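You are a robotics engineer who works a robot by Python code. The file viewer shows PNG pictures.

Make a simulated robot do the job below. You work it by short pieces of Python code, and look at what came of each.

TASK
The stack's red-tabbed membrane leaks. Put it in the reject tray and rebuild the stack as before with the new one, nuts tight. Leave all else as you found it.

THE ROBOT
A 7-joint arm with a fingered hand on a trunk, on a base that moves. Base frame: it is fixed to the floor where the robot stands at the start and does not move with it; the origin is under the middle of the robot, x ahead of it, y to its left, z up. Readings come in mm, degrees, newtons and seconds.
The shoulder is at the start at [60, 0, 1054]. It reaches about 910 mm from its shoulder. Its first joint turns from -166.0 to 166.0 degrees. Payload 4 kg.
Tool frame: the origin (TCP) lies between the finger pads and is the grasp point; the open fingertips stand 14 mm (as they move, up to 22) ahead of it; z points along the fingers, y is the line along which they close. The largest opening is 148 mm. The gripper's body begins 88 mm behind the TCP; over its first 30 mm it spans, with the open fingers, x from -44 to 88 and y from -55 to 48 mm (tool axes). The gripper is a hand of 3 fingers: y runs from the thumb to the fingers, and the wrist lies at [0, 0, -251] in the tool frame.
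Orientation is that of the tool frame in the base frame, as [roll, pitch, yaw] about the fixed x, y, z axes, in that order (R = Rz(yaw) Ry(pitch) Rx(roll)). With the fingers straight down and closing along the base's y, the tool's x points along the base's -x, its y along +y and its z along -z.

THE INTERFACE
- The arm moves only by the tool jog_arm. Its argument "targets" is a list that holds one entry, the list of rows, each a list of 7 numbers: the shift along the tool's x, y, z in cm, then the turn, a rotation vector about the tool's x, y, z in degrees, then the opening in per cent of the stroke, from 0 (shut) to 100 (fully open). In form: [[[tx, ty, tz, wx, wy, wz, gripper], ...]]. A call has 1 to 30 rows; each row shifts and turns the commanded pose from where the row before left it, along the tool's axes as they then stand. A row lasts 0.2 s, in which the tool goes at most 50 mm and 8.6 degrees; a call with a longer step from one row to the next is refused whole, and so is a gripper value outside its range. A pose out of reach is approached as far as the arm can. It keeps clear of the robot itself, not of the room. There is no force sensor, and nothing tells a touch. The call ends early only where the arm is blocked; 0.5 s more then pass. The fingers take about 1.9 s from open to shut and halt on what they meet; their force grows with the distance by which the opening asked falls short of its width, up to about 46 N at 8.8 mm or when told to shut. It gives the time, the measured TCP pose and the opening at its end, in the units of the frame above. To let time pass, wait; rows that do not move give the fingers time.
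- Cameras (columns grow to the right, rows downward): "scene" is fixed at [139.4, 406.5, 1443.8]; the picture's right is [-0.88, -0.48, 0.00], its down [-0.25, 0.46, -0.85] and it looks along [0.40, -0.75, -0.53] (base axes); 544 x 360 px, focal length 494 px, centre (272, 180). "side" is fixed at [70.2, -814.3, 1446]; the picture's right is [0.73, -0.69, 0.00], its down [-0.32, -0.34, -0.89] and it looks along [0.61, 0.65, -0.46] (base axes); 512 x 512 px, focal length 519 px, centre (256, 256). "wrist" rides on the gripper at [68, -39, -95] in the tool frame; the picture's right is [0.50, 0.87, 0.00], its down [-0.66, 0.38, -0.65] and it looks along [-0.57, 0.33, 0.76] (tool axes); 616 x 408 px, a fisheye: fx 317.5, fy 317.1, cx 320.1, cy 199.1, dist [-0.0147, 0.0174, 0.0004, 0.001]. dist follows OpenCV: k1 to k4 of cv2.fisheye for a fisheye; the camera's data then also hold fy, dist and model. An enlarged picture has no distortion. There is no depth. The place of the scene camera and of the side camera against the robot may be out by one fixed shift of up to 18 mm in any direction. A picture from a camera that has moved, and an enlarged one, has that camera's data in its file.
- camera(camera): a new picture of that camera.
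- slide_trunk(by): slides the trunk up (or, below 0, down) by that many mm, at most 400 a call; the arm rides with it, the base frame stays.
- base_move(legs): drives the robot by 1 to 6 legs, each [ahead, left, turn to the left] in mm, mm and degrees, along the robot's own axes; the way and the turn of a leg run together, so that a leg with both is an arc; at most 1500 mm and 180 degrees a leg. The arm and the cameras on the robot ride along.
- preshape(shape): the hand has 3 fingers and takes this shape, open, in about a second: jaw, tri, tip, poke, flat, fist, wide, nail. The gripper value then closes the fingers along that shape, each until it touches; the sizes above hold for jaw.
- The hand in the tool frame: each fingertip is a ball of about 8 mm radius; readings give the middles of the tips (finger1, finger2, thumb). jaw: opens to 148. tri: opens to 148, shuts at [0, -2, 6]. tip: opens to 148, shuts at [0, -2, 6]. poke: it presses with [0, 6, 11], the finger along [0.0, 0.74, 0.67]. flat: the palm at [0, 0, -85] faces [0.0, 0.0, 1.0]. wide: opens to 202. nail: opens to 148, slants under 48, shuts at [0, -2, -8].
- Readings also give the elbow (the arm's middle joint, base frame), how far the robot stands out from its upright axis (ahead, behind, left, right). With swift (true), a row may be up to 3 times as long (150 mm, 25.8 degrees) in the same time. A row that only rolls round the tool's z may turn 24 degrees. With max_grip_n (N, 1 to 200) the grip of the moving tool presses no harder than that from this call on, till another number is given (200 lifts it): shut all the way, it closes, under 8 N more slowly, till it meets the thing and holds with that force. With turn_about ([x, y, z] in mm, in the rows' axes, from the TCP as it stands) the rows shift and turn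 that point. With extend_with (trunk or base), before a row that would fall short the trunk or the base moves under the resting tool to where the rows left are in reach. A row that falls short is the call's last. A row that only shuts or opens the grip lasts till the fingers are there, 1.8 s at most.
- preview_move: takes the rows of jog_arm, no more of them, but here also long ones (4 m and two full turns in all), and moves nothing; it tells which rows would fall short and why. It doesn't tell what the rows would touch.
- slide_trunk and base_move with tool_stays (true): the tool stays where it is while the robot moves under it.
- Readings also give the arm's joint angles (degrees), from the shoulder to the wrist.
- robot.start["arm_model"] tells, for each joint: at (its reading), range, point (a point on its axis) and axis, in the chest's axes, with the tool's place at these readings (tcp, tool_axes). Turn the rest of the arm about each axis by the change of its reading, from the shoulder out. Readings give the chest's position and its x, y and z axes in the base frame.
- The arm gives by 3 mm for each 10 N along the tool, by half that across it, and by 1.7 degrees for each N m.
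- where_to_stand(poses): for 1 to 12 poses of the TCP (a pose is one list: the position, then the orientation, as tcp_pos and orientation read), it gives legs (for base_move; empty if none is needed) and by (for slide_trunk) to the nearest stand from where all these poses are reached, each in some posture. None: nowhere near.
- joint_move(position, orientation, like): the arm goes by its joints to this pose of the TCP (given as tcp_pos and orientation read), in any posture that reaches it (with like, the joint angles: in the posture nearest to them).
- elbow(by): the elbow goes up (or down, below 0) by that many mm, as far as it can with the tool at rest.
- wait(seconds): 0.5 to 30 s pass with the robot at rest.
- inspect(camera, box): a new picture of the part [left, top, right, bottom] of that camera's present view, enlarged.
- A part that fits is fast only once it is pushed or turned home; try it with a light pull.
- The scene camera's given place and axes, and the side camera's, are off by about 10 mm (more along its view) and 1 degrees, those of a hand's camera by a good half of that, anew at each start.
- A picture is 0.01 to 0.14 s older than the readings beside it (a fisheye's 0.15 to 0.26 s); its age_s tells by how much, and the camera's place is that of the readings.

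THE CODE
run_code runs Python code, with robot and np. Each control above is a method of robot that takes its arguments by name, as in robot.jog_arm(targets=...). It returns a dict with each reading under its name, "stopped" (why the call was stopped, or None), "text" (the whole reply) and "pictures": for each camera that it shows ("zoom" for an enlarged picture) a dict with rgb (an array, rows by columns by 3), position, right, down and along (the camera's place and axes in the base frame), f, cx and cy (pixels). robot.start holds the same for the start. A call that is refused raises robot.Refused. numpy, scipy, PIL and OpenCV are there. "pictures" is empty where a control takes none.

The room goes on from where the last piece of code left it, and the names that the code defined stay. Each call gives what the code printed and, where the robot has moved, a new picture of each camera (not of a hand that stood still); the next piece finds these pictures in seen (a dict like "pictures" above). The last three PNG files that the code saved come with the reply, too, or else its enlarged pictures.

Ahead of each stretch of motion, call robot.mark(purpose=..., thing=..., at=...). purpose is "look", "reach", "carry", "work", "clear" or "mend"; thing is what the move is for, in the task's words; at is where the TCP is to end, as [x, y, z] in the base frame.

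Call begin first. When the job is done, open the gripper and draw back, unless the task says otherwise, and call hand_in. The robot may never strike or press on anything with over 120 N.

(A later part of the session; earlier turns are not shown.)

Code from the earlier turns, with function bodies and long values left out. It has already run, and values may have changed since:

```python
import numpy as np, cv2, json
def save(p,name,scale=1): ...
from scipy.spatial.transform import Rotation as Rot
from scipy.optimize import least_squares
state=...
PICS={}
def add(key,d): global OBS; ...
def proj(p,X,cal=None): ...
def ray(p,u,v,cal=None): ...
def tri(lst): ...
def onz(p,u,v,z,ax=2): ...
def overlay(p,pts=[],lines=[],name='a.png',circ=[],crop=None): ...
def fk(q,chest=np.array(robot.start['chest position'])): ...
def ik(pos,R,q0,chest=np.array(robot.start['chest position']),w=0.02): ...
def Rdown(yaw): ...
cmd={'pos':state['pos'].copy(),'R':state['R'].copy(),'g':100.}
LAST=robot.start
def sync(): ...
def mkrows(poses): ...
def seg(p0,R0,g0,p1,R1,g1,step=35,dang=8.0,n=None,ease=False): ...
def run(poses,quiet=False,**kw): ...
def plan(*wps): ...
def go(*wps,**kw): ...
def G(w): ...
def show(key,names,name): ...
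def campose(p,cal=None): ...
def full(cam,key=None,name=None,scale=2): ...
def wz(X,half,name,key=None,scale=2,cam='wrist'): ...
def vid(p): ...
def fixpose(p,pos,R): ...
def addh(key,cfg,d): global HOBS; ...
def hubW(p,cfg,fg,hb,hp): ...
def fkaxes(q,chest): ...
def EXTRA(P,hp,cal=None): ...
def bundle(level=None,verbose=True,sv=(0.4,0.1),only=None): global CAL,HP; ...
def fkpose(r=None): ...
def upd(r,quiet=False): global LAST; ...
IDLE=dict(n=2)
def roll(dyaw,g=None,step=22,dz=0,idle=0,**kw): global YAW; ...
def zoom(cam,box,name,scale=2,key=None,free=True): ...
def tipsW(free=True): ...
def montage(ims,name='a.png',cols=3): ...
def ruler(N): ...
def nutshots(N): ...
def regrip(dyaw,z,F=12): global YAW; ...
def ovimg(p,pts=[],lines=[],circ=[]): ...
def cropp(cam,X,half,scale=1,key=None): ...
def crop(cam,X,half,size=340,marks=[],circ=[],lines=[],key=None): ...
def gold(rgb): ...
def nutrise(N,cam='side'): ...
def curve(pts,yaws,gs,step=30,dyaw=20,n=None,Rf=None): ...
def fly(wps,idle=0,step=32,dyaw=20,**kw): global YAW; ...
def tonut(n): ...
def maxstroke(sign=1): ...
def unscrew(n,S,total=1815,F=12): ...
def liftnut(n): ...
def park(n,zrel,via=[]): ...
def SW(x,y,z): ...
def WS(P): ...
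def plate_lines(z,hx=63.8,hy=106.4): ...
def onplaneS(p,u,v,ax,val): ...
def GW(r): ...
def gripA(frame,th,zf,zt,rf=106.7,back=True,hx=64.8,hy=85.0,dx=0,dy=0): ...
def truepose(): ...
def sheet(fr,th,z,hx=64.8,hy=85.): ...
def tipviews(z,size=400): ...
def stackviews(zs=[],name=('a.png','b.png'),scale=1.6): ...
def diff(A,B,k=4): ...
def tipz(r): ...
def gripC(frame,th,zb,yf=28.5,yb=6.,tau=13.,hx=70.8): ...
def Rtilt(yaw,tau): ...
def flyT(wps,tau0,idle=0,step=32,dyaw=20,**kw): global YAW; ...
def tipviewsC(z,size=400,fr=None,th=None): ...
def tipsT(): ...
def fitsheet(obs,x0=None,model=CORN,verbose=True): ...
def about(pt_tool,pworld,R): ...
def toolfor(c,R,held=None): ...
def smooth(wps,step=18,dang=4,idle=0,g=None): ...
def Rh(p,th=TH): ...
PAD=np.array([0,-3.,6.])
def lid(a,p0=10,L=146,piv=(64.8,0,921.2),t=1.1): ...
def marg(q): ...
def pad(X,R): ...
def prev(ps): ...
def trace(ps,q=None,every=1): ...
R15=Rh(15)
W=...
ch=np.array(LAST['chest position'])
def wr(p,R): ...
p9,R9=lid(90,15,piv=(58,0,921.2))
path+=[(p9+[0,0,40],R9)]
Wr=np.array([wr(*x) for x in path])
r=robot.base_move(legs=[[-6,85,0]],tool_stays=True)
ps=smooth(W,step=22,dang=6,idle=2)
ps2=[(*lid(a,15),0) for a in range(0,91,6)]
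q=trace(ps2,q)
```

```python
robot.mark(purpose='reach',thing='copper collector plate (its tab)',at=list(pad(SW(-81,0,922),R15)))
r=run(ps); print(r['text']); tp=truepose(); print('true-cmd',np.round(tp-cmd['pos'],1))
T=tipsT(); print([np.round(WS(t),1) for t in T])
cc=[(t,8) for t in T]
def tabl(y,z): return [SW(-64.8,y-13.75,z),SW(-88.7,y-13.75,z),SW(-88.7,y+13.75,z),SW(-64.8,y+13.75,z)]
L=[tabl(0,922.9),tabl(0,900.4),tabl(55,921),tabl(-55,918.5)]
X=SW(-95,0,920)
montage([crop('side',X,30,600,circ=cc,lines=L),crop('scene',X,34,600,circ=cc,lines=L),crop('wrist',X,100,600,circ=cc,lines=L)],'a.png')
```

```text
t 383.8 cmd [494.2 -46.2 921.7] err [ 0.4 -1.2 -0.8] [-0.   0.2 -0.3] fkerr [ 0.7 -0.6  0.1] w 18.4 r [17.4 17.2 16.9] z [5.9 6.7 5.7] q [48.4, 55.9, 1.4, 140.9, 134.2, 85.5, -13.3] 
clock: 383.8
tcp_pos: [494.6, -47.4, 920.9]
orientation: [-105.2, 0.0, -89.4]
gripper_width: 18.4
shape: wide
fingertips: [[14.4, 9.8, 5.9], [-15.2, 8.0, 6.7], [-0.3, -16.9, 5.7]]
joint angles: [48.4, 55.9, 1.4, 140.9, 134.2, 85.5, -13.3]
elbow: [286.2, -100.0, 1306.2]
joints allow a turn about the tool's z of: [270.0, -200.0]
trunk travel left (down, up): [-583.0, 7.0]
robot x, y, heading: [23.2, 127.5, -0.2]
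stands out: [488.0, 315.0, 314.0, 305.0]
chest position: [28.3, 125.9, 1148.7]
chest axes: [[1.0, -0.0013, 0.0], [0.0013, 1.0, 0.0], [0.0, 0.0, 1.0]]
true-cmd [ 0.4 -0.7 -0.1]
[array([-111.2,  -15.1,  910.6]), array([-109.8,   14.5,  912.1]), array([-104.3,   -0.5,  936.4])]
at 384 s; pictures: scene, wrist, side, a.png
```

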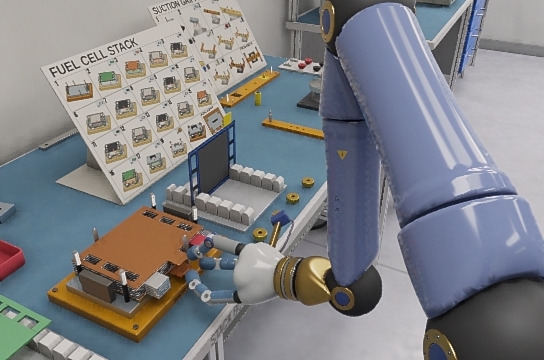

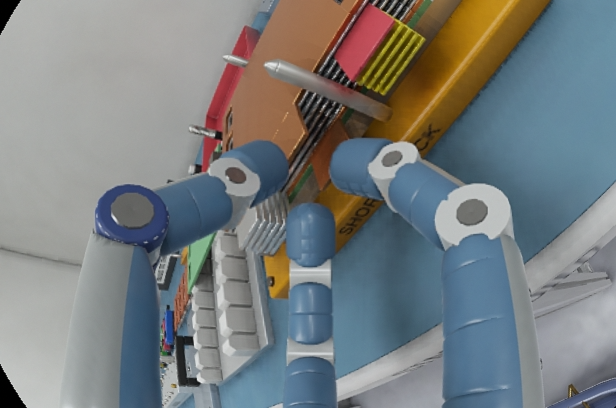

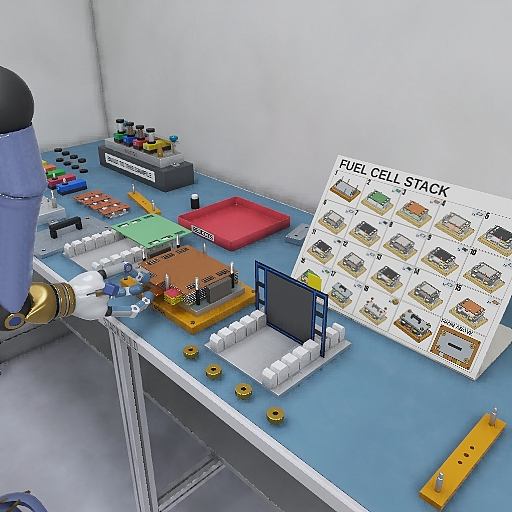

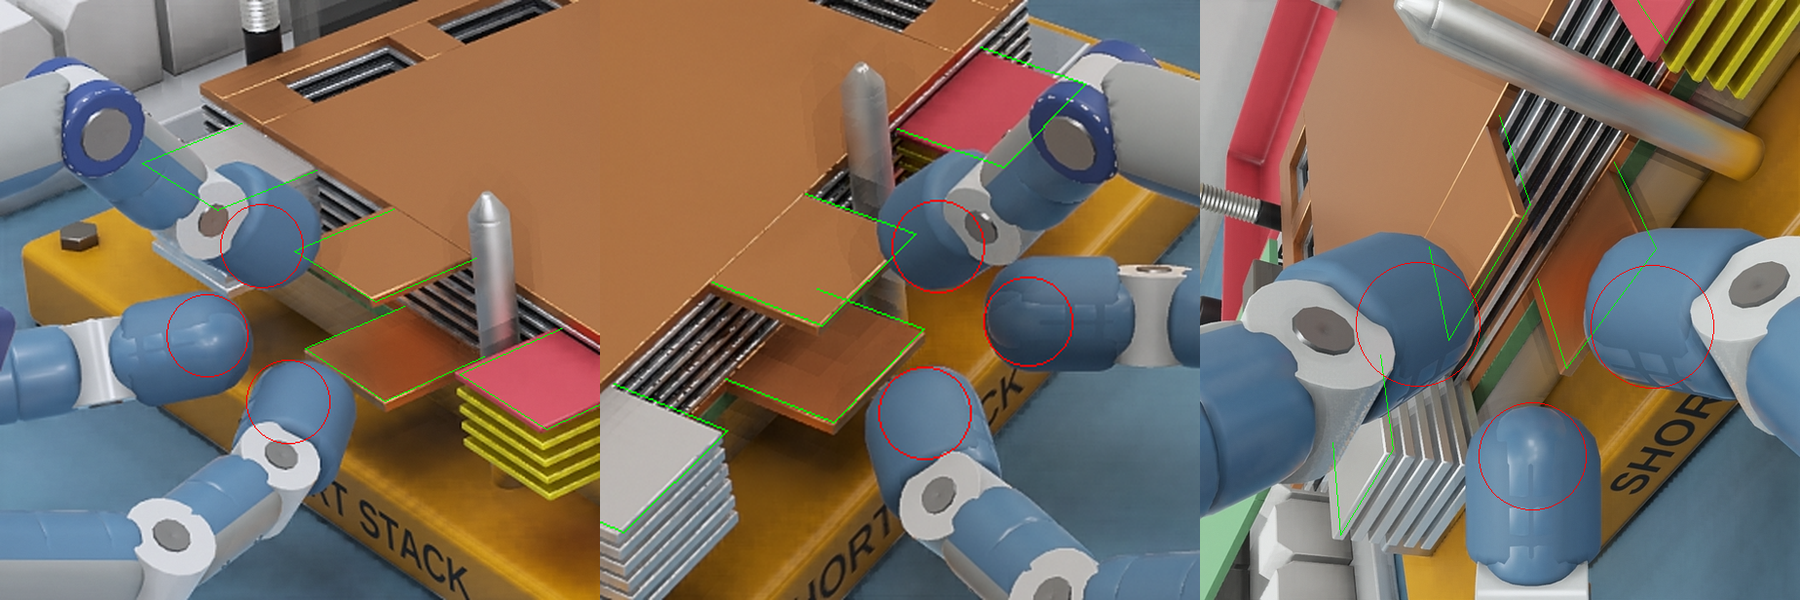

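```python
r=go(dict(p=pad(SW(-81,0.5,922.6),R15),n=5,ease=True),IDLE); tp=truepose(); print('true-cmd',np.round(tp-cmd['pos'],1))
def tabview(X,L,size=600,name='a.png'):
    T=tipsT(); print([np.round(WS(t),1) for t in T]); cc=[(t,8) for t in T]
    montage([crop('side',X,24,size,circ=cc,lines=L),crop('scene',X,28,size,circ=cc,lines=L),crop('wrist',X,100,size,circ=cc,lines=L)],name)
tabview(SW(-82,0,920),L)
```

```text
t 385.2 cmd [521.1 -45.3 921.3] err [ 0.2 -1.4  0.4] [-0.   0.2 -0.3] fkerr [ 0.5 -0.8  1.1] w 18.4 r [17.4 17.2 16.9] z [5.9 6.7 5.7] q [46.3, 55.3, 3.7, 137.9, 137.8, 82.2, -11.4] 
true-cmd [ 0.9 -0.8  0.6]
[array([-83.7, -14.7, 910.9]), array([-82.2,  14.9, 912.4]), array([-76.8,  -0.1, 936.7])]
at 385 s; pictures: scene, wrist, side, a.png
```

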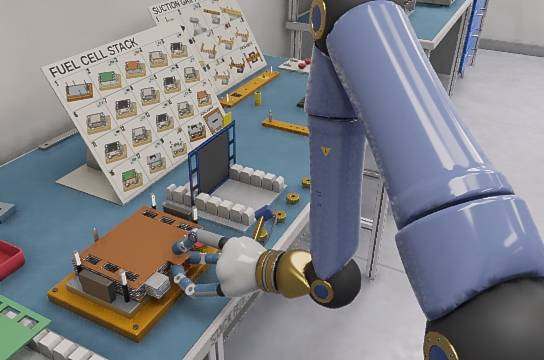

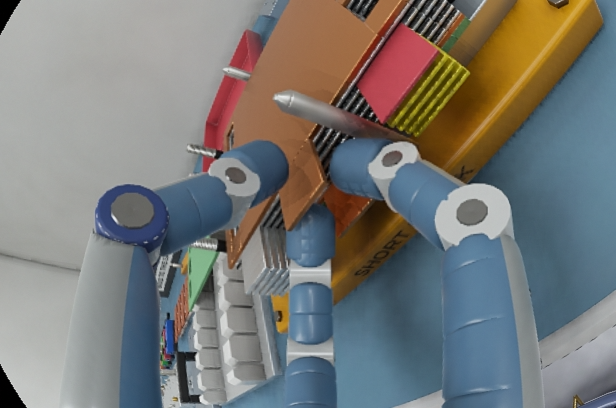

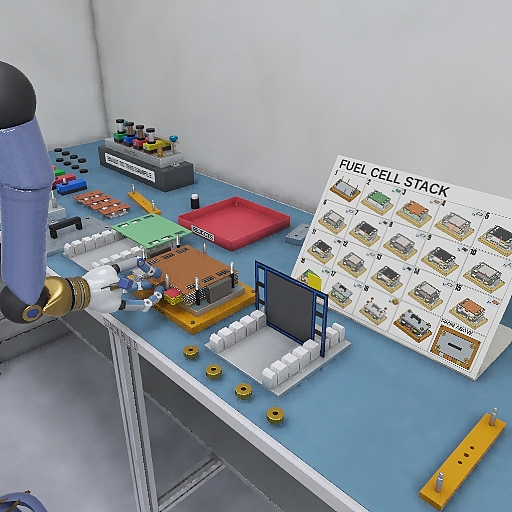

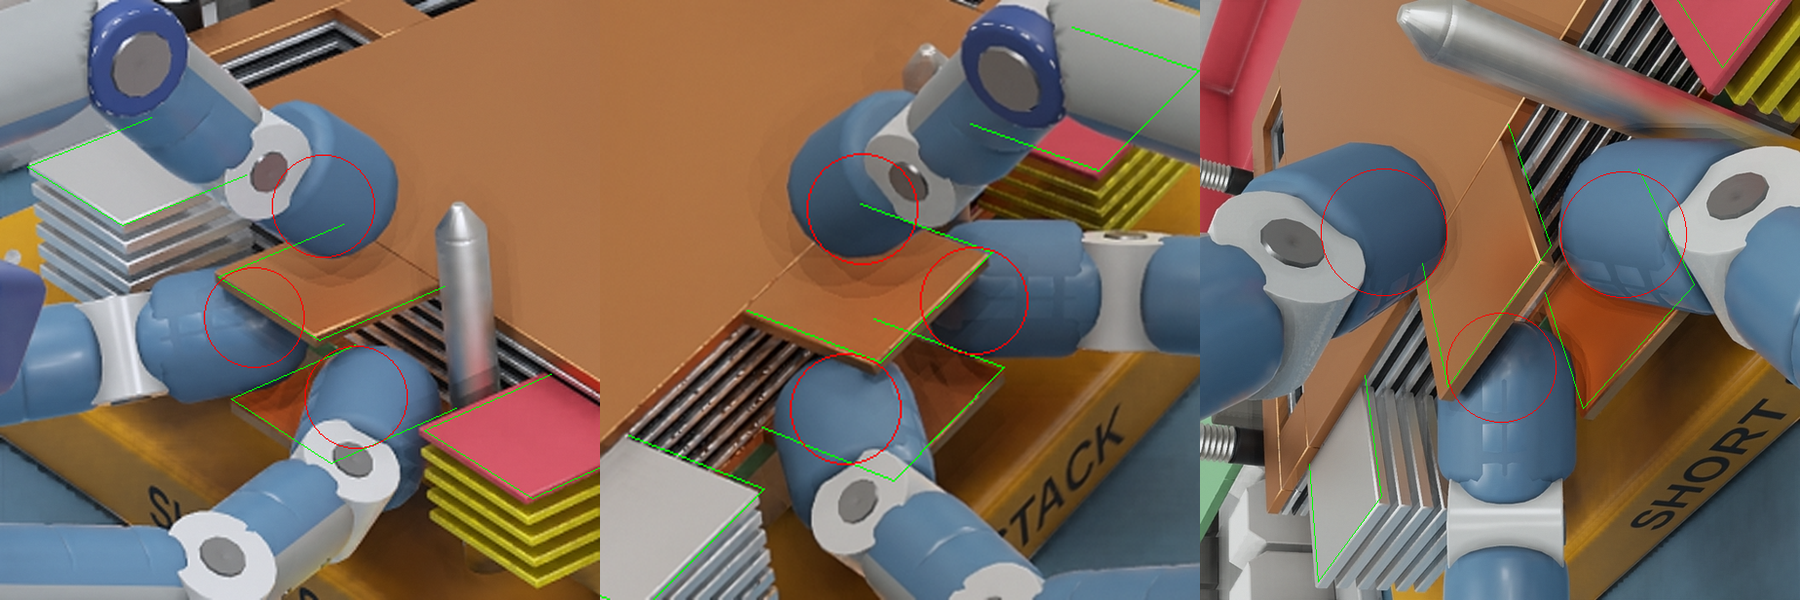

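```python
r=go(dict(g=0,n=1),IDLE,max_grip_n=12); print(r['fingertips']); tp=truepose(); print('true-cmd',np.round(tp-cmd['pos'],1))
tabview(SW(-82,0,922),L)
```

```text
t 386.5 cmd [521.1 -45.3 921.3] err [ 2.7 -1.9  0.8] [-0.   0.2 -0.3] fkerr [ 1.6 -0.7  1.6] w 1.6 r [7.3 7.6 8.9] z [6.1 6.3 6.4] q [46.3, 55.3, 3.8, 137.8, 137.8, 82.2, -11.4] 
[[4.9, 5.4, 6.1], [-5.5, 5.2, 6.3], [-0.4, -8.9, 6.4]]
true-cmd [ 1.5 -1.3  1. ]
[array([-81.6,  -5.8, 915.5]), array([-81.3,   4.6, 915.6]), array([-77.5,  -0.5, 929.2])]
at 387 s; pictures: scene, wrist, side, a.png
```

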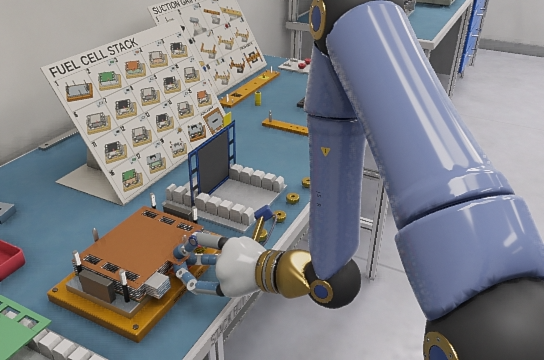

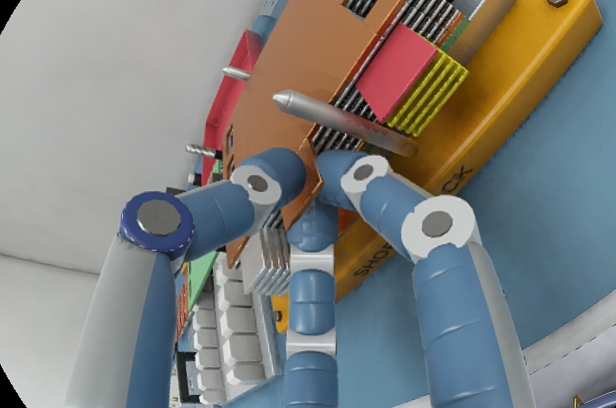

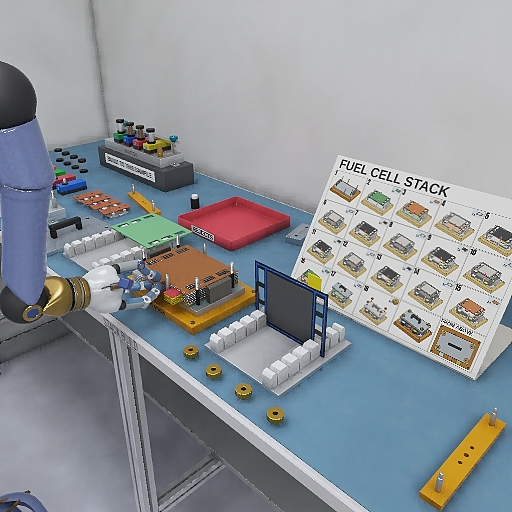

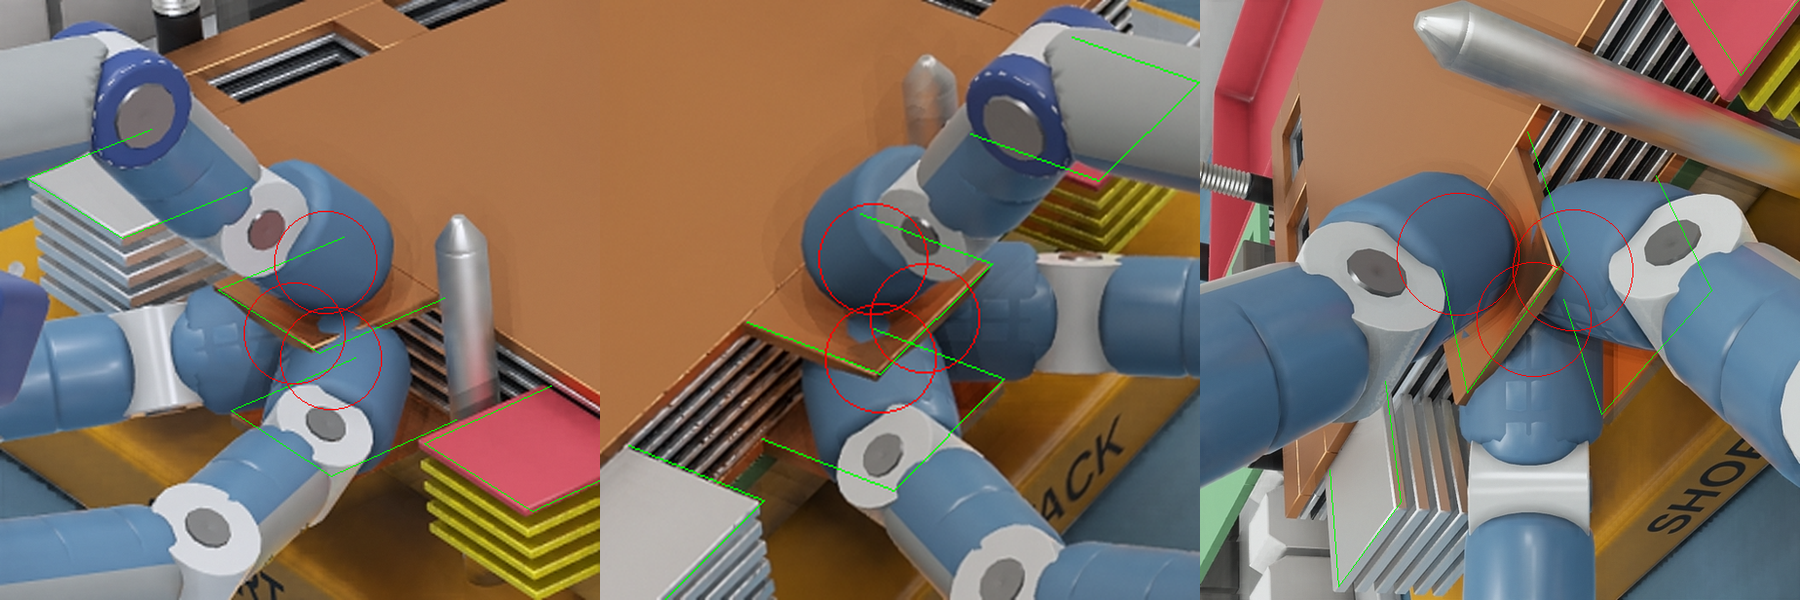

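```python
robot.mark(purpose='carry',thing='copper collector plate',at=[538,215,1008])
def lidp(a,drag=0,p0=15,y=0.5,z=921.5): return lid(a,p0,146,(64.8-drag,y,z))
print(lidp(0)[0],cmd['pos'])
ps=[(*lidp(a),0) for a in (1,3,6,9,12,14,14,14)]
r=run(ps); print(r['fingertips'],np.round(truepose()-cmd['pos'],1))
def lidsheet(a,drag=0,y=0,z=921.2,t=2.4):
    ar=np.radians(a); return [SW(64.8-drag-s*np.cos(ar)+t*np.sin(ar),y+yy,z+s*np.sin(ar)+t*np.cos(ar)) for s,yy in [(0,85),(129.6,85),(129.6,-85),(0,-85),(0,85)]]
def two(Ls,b1=[120,225,250,325],b2=[60,185,235,315]):
    p=zoom('side',b1,None,key='t',scale=1.8); ovimg(p,lines=Ls).save('a.png')
    p=zoom('scene',b2,None,key='t2',scale=1.8); ovimg(p,lines=Ls).save('b.png')
two([lidsheet(14)])
```

```text
[520.94 -45.26 921.26] [521.14 -45.26 921.26]
t 388.8 cmd [525.4 -45.2 957.9] err [ 1.7 -0.7 -2.6] [ 0.2  0.  -0.3] fkerr [ 1.8 -0.7 -0.5] w 2.0 r [7.  7.6 9.7] z [4.9 5.1 5.6] q [42.7, 38.0, 3.8, 141.2, 140.2, 61.2, -1.3] 
[[5.0, 4.9, 4.9], [-6.0, 4.7, 5.1], [0.5, -9.7, 5.6]] [ 1.9 -0.8 -1.2]
at 389 s; pictures: scene, wrist, side, a.png, b.png
```

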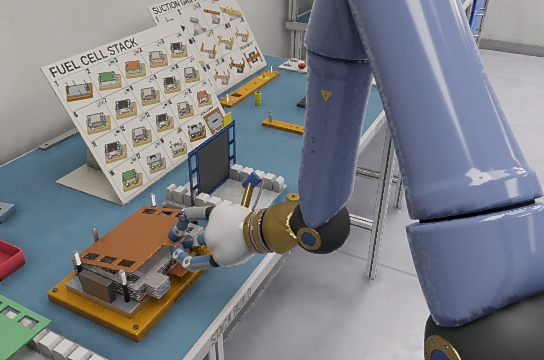

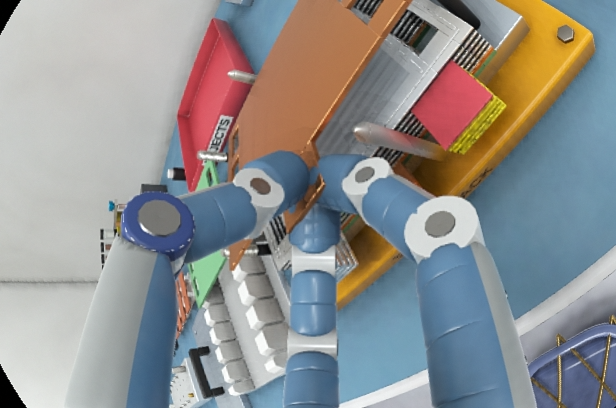

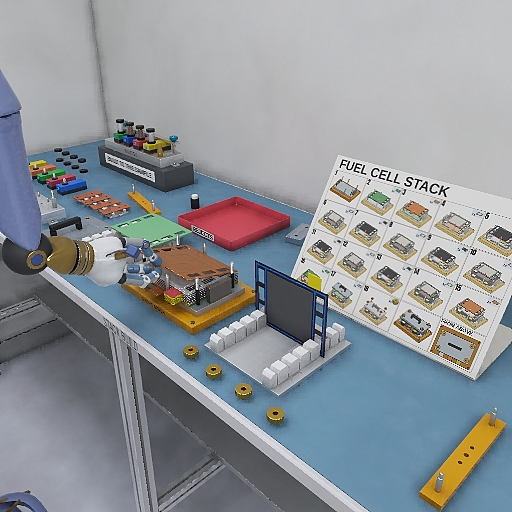

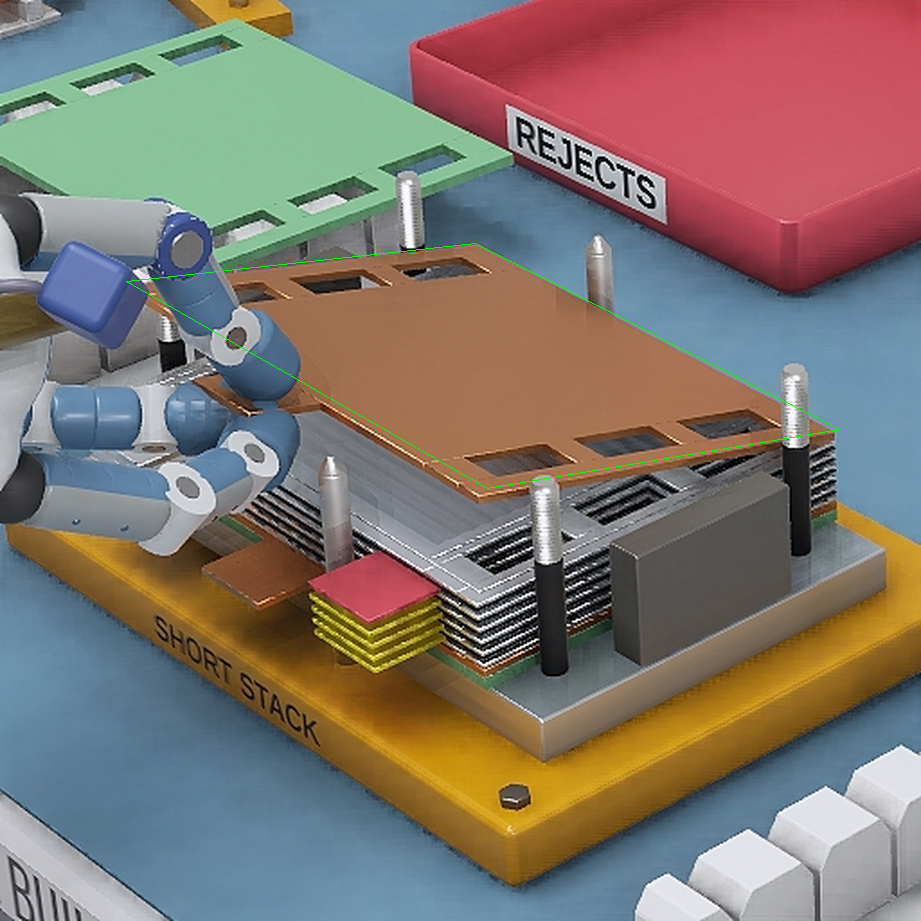

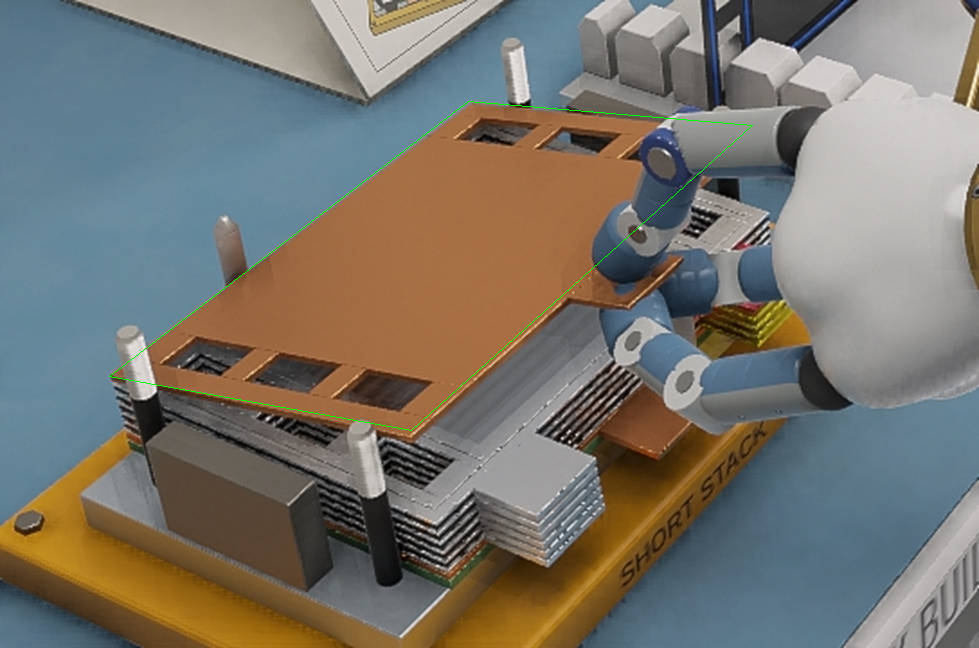

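```python
ps=[(*lidp(a,drag=(a-14)/76*11),0) for a in (16,19,23,27,31,35,39,43,46,48.5,50,50,50)]
r=run(ps); print(r['fingertips'],np.round(truepose()-cmd['pos'],1))
two([lidsheet(50,36/76*11)],[115,195,255,325],[50,140,240,315])
```

```text
t 391.5 cmd [ 569.5  -44.5 1037.4] err [ 2.  -2.  -1.2] [-0.1 -0.3 -0.1] fkerr [ 0.9 -1.8  0.3] w 2.1 r [7.  7.6 9.7] z [4.9 5.1 5.6] q [32.3, 18.0, 6.3, 119.1, 46.1, 18.0, 111.2] 
[[5.0, 4.9, 4.9], [-6.0, 4.7, 5.1], [0.5, -9.7, 5.6]] [ 0.9 -1.7 -0.4]
at 392 s; pictures: scene, wrist, side, a.png, b.png
```

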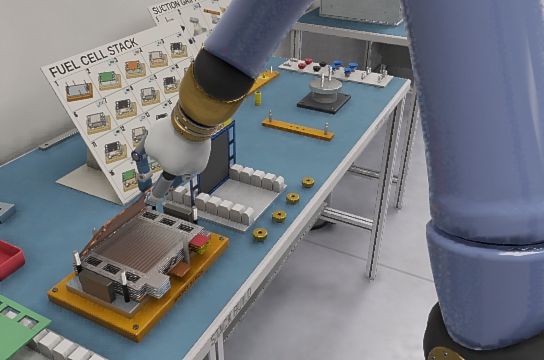

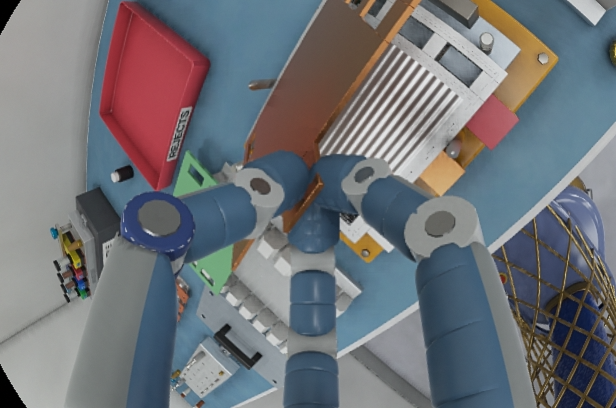

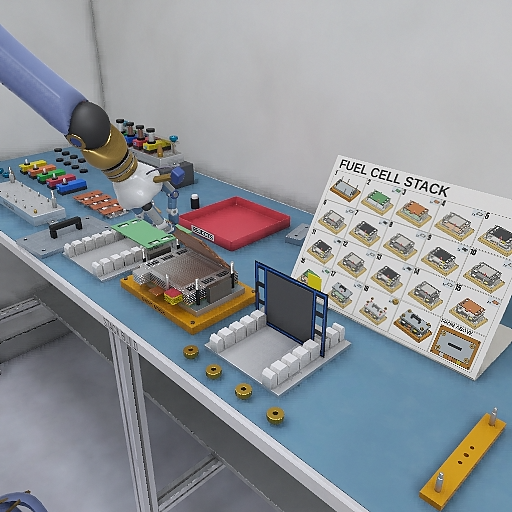

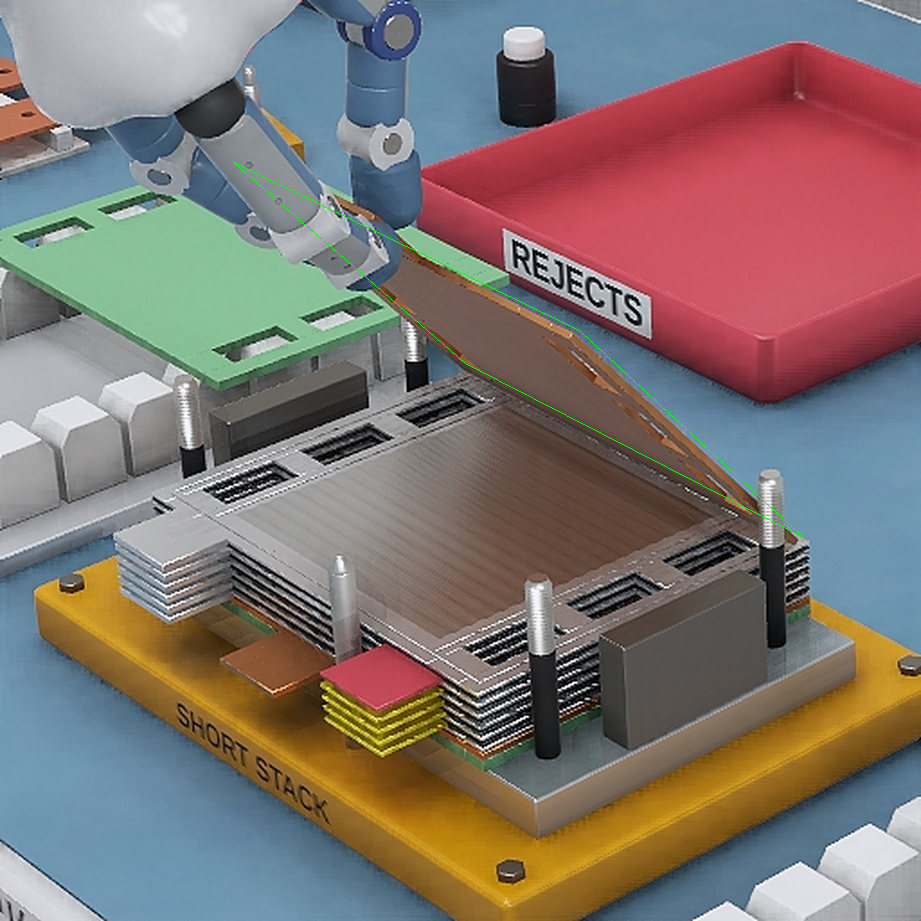

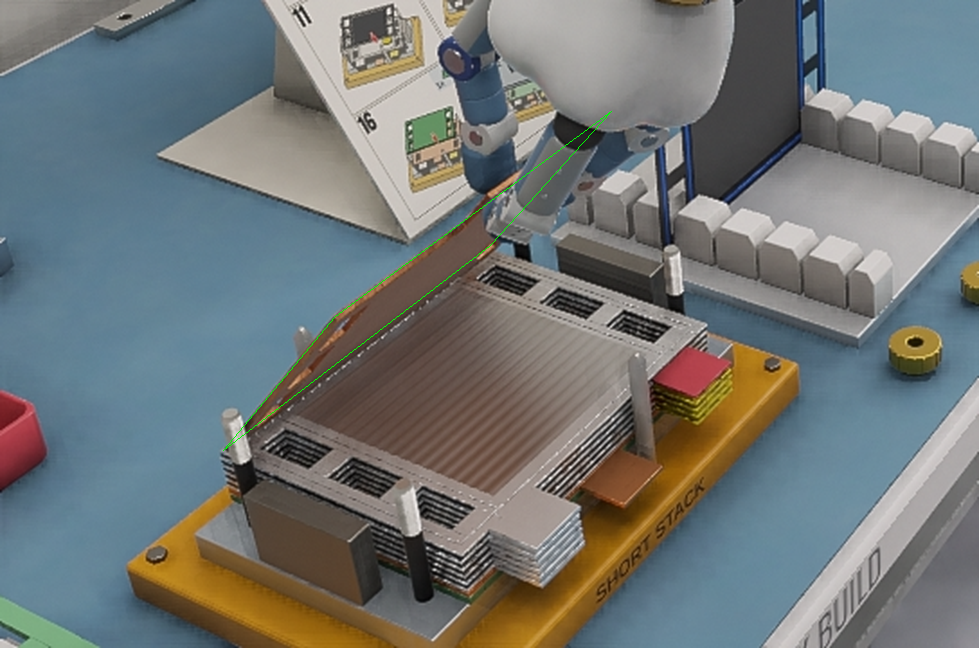

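```python
ps=[(*lidp(a,drag=(a-14)/76*11),0) for a in (52,55,59,63,68,73,78,83,87,90)]
p9,R9=ps[-1][:2]
ps+=[(p9+[-d*0.1,0,d],R9,0) for d in (6,18,32,44)]
pe=np.array([538,215,1060.]); 
ps3=[(ps[-1][0]+(pe+[0,0,45]-ps[-1][0])*s,R9,0) for s in np.linspace(0.1,1,10)]+[(pe-[0,0,50],R9,0)]
print(prev(ps+ps3)); q=trace(ps+ps3,every=2)
print(Rot.from_matrix(R9).as_euler('xyz',degrees=True))
# rack slots of the left rack from the side picture
for nm,uv in dict(a1=(203,600),a2=(217,593),b1=(311,561),b2=(326,555),c1=(413,524),c2=(427,519),d1=(493,793),d2=(506,786),e1=(603,749),e2=(616,744),f1=(708,706),f2=(721,702),g1=(813,668),g2=(826,663)).items(): print(nm,np.round(onz('lr1',*uv,867.3),1))
```

```text
every row is in reach
fingertips at the last pose, as now bent (base frame): [[535.0, 209.0, 1005.0], [535.0, 220.0, 1005.0], [549.0, 214.0, 1005.0]]
0 [ 573.  -44. 1041.] [ 28.  18.   2. 117.  40.  21. 118.] 0.0
2 [ 587.  -44. 1051.] [ 18.  21.  -7. 108.  27.  30. 134.] 0.0
4 [ 607.  -44. 1062.] [ 12.  26. -12.  96.  18.  43. 145.] 0.0
6 [ 631.  -43. 1070.] [ 10.  34. -14.  80.  13.  58. 152.] 0.0
8 [ 653.  -43. 1073.] [  9.  44. -15.  61.  11.  74. 156.] 0.0
10 [ 660.  -43. 1080.] [ 10.  48. -15.  53.  11.  80. 157.] 0.0
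12 [ 657.  -43. 1106.] [ 10.  47. -15.  50.  11.  84. 158.] 0.0
14 [ 644.  -17. 1116.] [  7.  42. -15.  57.  10.  82. 159.] 0.0
16 [ 621.   34. 1114.] [  1.  35. -15.  70.   9.  76. 164.] 0.0
18 [ 597.   86. 1111.] [ -5.  29. -15.  80.   7.  72. 169.] 0.0
20 [ 573.  138. 1109.] [-19.  26. -25.  87.  11.  70. 172.] 0.0
22 [ 550.  189. 1106.] [-40.  26. -43.  92.  19.  69. 172.] 0.0
24 [ 538.  215. 1010.] [-46.  34. -46. 102.  29.  56. 167.] 0.0
[180.     0.   -89.07]
a1 [507.1 269.8 867.3]
a2 [511.1 270.9 867.3]
b1 [534.8 270.9 867.3]
b2 [538.9 271.3 867.3]
c1 [561.9 272.  867.3]
c2 [565.6 272.1 867.3]
d1 [510.4 141.  867.3]
d2 [514.  141.8 867.3]
e1 [537.9 142.  867.3]
e2 [541.1 142.  867.3]
f1 [565.1 143.4 867.3]
f2 [568.2 143.  867.3]
g1 [591.9 142.7 867.3]
g2 [595.4 142.7 867.3]
at 392 s; pictures: scene, wrist, side
```

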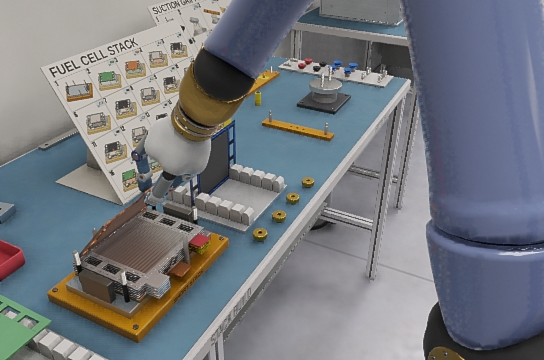

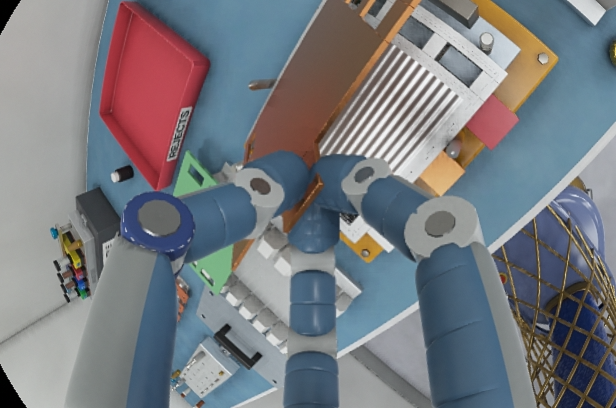

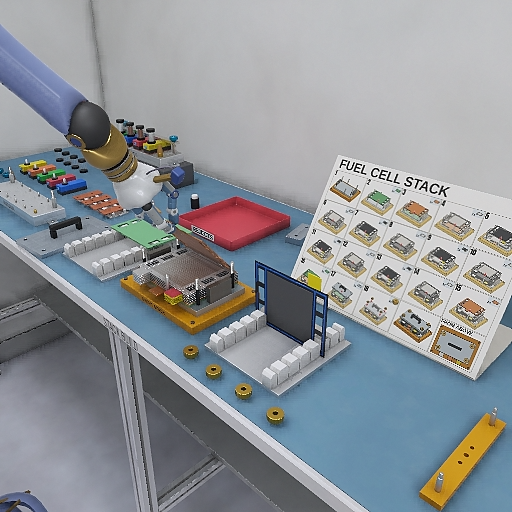

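```python
robot.mark(purpose='carry',thing='copper collector plate',at=[508,214.5,1018])
RV=Rdown(-88.8)
pA=ps[-1][0]
old=dict(cmd); cmd['pos'],cmd['R']=pA,R9
ps3=smooth([(pA+[-25,45,3],RV,0),(np.array([530,175,1112.]),RV,0),(np.array([508,214.5,1058.]),RV,0)],step=20,dang=4,idle=4)
cmd.update(old)
r=run(ps+ps3); print(r['fingertips'],np.round(truepose()-cmd['pos'],1))
def vsheet(xc,yc,zb,th=1.2,lean=0,h=129.6):
    Rz=Rot.from_euler('z',th,degrees=True).as_matrix(); return [np.array([xc,yc,zb])+Rz@np.array([s*np.tan(np.radians(lean)),yy,s]) for s,yy in [(0,85),(h,85),(h,-85),(0,-85),(0,85)]]
Ls=[vsheet(509.3,214.5,1058-150.5)]
p=zoom('side',[40,150,170,290],None,key='t',scale=2); ovimg(p,lines=Ls).save('a.png')
p=full('wrist',key='w',scale=2); ovimg(p,lines=Ls).save('b.png')
```

```text
t 400.0 cmd [ 508.   214.5 1058. ] err [3.3 0.6 0.2] [-0.   0.2 -0.4] fkerr [ 3.3  0.8 -0.1] w 2.1 r [6.6 7.7 8.6] z [5.3 5.3 6. ] q [-51.4, 25.9, -50.0, 104.7, 22.6, 60.1, 171.7] 
[[5.1, 4.2, 5.3], [-7.0, 3.1, 5.3], [0.6, -8.6, 6.0]] [ 2.6  0.8 -0.1]
at 400 s; pictures: scene, wrist, side, a.png, b.png
```

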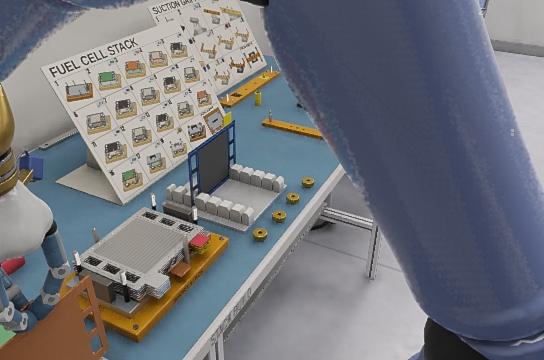

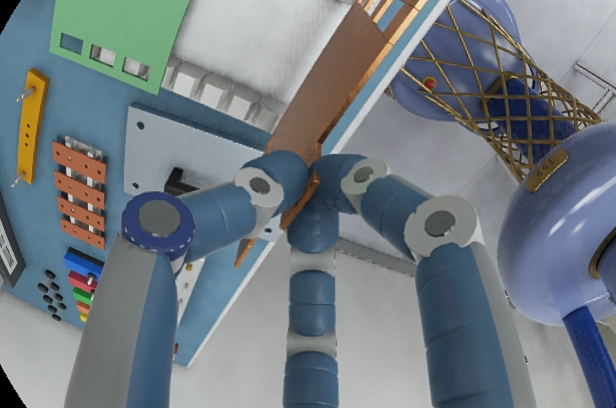

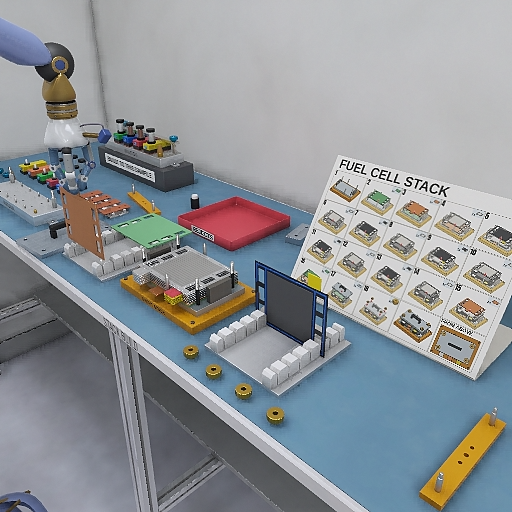

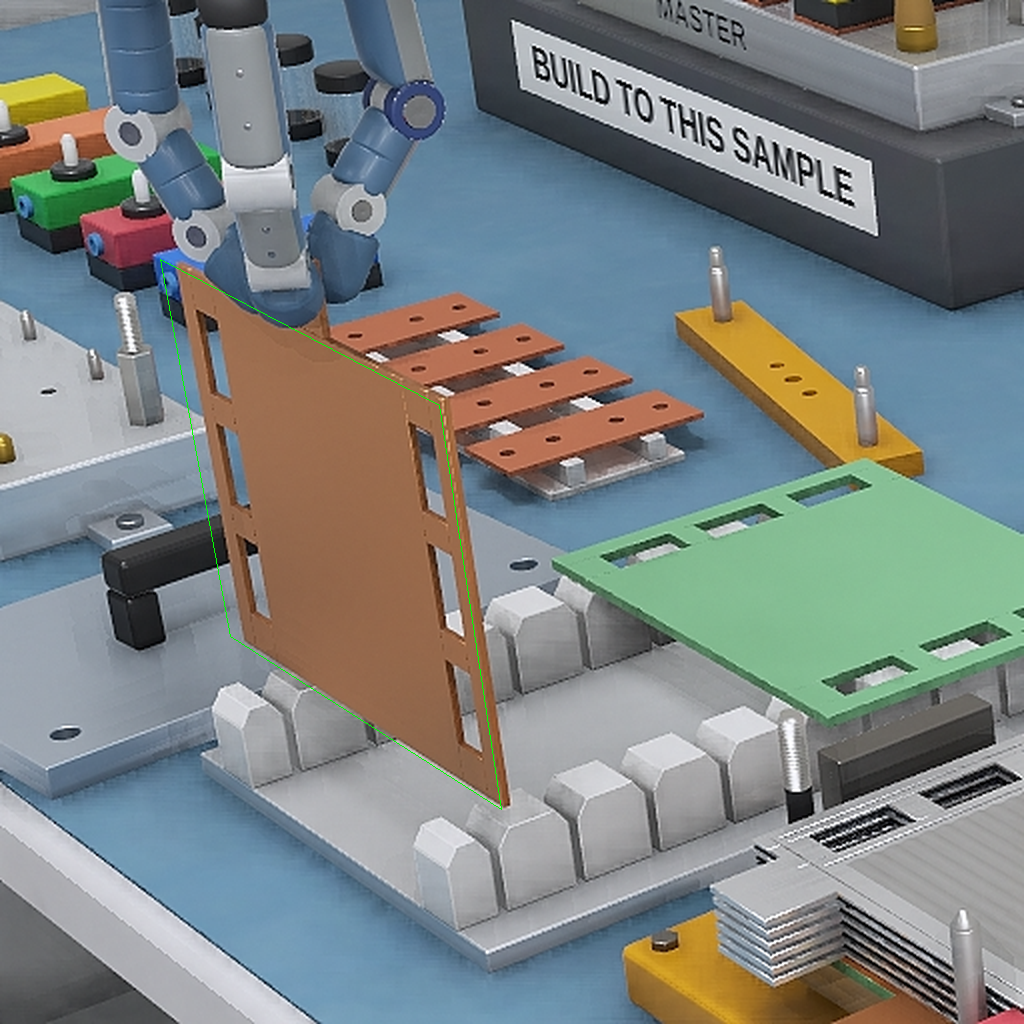

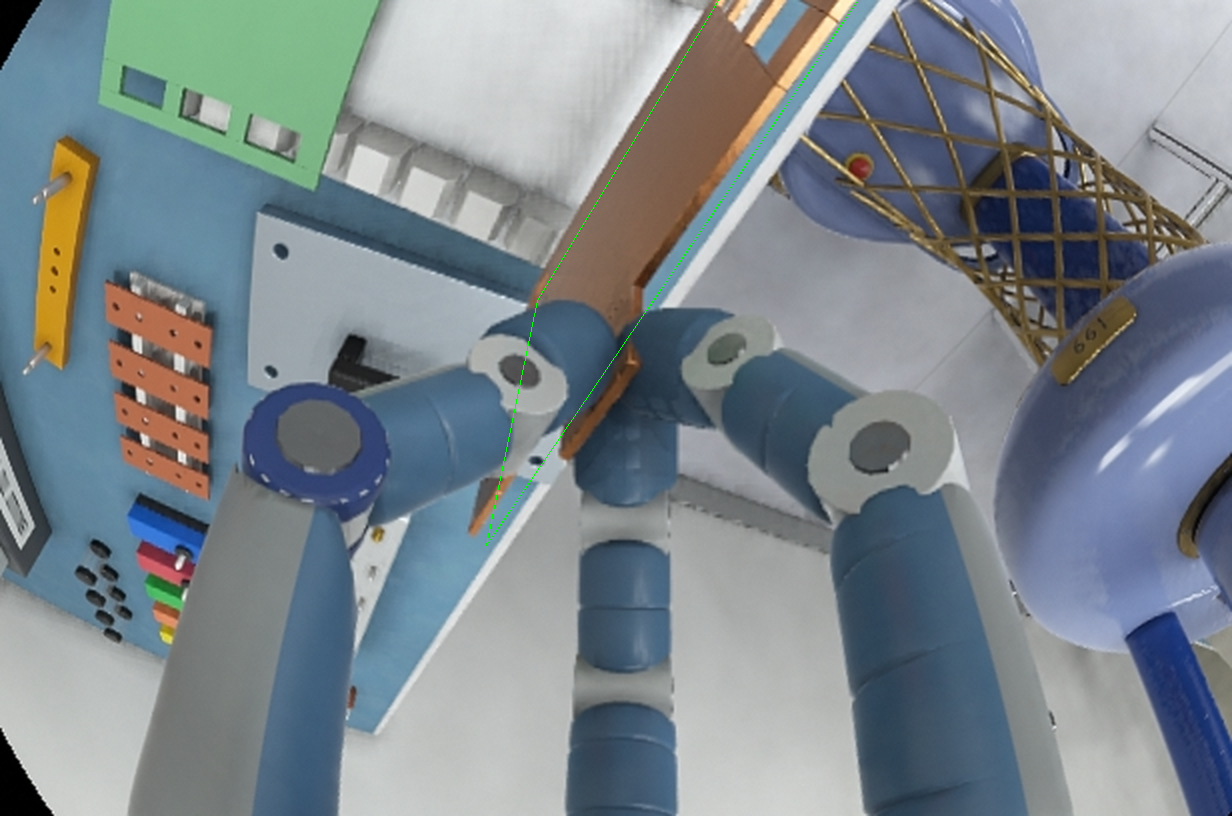

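```python
p=zoom('scene',[0,255,150,360],None,key='t2',scale=2); ovimg(p,lines=Ls).save('a.png')
p=zoom('side',[62,222,122,282],None,key='t3',scale=2); ovimg(p,lines=Ls).save('b.png')
def fitv(obs,x0,prior=None,h=129.6):
    """upright sheet: face centre-bottom x0, rotation; obs (pic,(y,s),u,v)"""
    def f(x):
        R=Rot.from_rotvec(np.radians(x[3:])).as_matrix()
        e=[proj(PICS[p],x[:3]+R@np.array([0,m[0],m[1]]))[0]-[u,v] for p,m,u,v in obs]
        if prior is not None: e.append(prior(x[:3],R))
        return np.concatenate(e)
    s=least_squares(f,np.r_[x0,0,0,0]); print(np.round(s.x,1),'rms',np.sqrt((s.fun**2).mean()).round(1)); return s.x
obs=[('t',(85,129.6),177,264),('t',(-85,129.6),444,399),('t',(-85,0),503,806),('t',(85,0),245,645)]
x=fitv(obs,[510,214,907])
x=fitv(obs,[510,214,907],prior=lambda c,R:3*(c+R@[1.2,0,144.5]-[513,215.3,1052.5]))
```

```text
[512.8 216.8 904.6  -1.5   1.1   0.1] rms 0.9
[510.2 210.8 907.4  -1.6   0.9   0. ] rms 1.5
at 400 s; pictures: a.png, b.png
```

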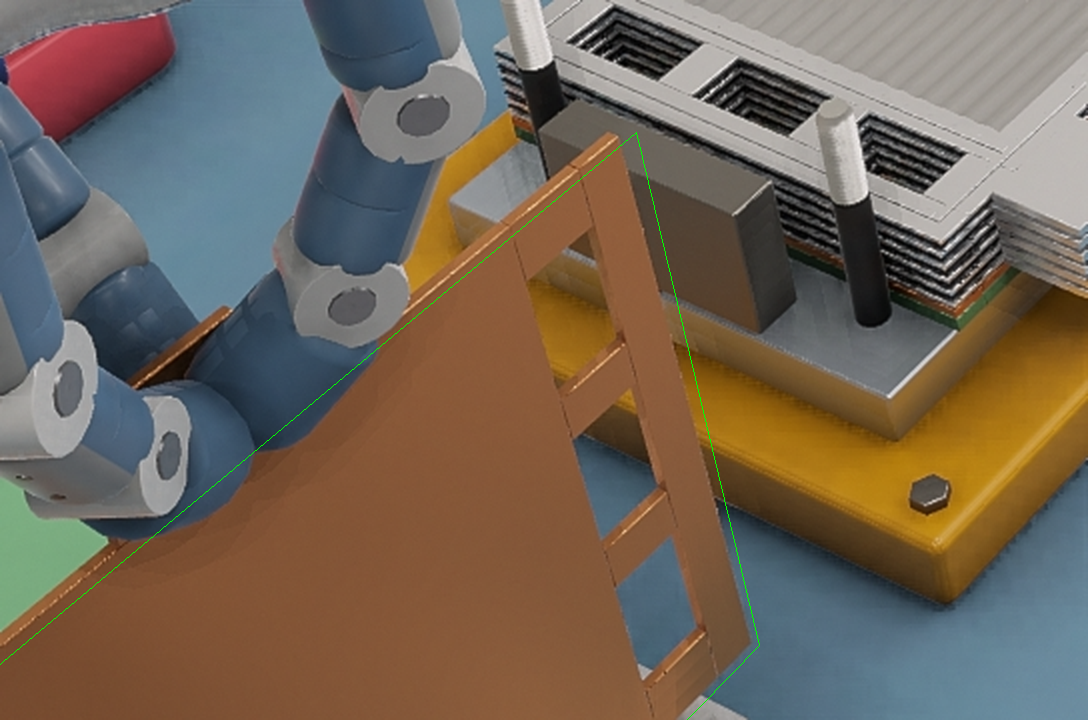

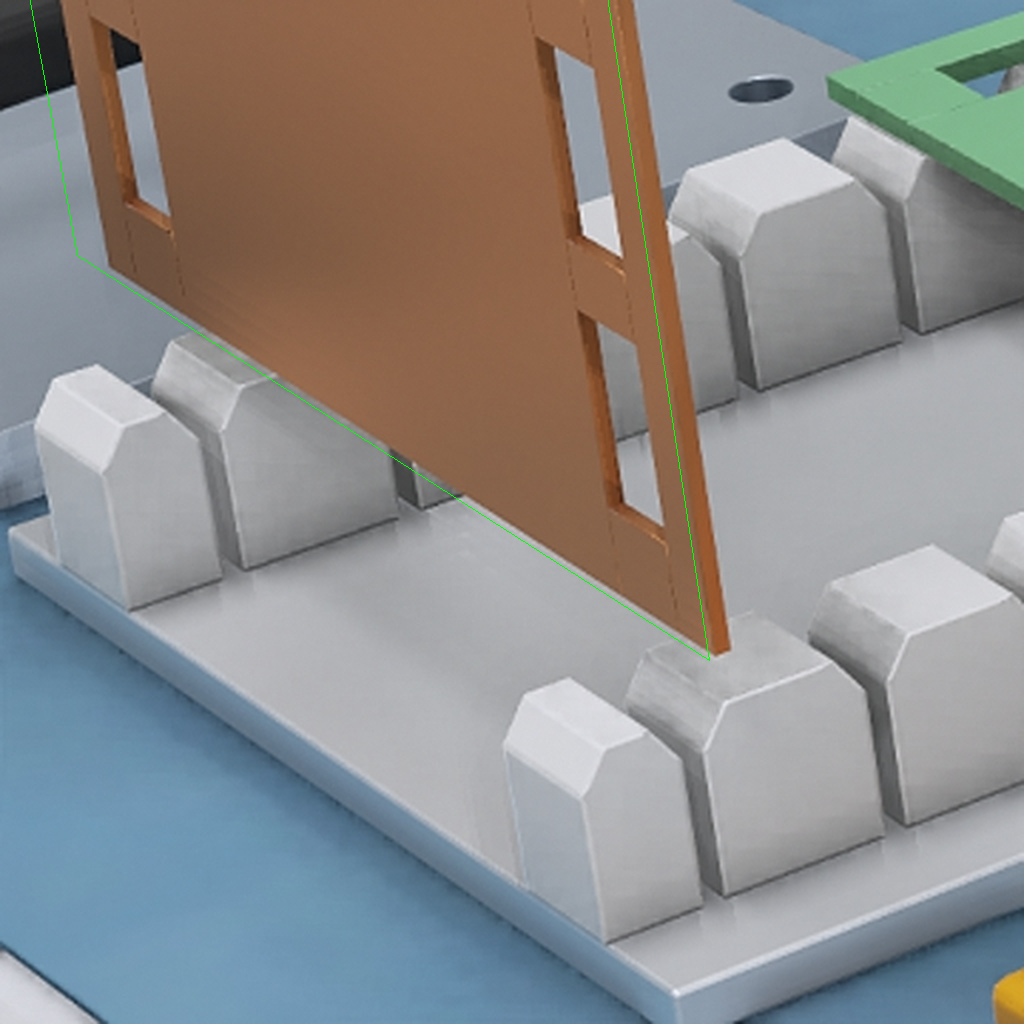

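```python
obs+=[('t2',(-85,129.6),618,139),('t2',(-85,0),751,643),('t3',(85,0),110,267),('t3',(-85,0),716,654)]
x=fitv(obs,[510,214,907])
```

```text
[512.1 214.6 905.9  -1.2   0.4   0.1] rms 1.9
at 400 s; pictures: none, as the robot has not moved
```

```python
RV2=Rdown(-87.9); p0=cmd['pos'].copy()
r=go(dict(p=p0+[-2.6,0,-5],R=RV2,n=2),dict(p=p0+[-2.8,0,-22],n=4),dict(p=p0+[-2.8,0,-37],n=4,ease=True),IDLE); print(r['fingertips'],np.round(truepose()-cmd['pos'],1))
Ls=[vsheet(509.3,214.5,867.3)]
p=zoom('side',[45,180,145,290],None,key='t',scale=2); ovimg(p,lines=Ls).save('a.png')
```

```text
t 402.5 cmd [ 505.2  214.5 1021. ] err [ 2.5 -1.4 -1.4] [ 0.2 -0.1 -0.1] fkerr [ 2.9 -0.3 -1.1] w 2.1 r [6.6 7.7 8.6] z [5.3 5.3 6. ] q [-54.1, 31.2, -54.3, 108.5, 30.7, 56.0, 163.8] 
[[5.1, 4.2, 5.3], [-7.0, 3.1, 5.3], [0.6, -8.6, 6.0]] [ 2.5 -0.7 -1.3]
at 403 s; pictures: scene, wrist, side, a.png
```

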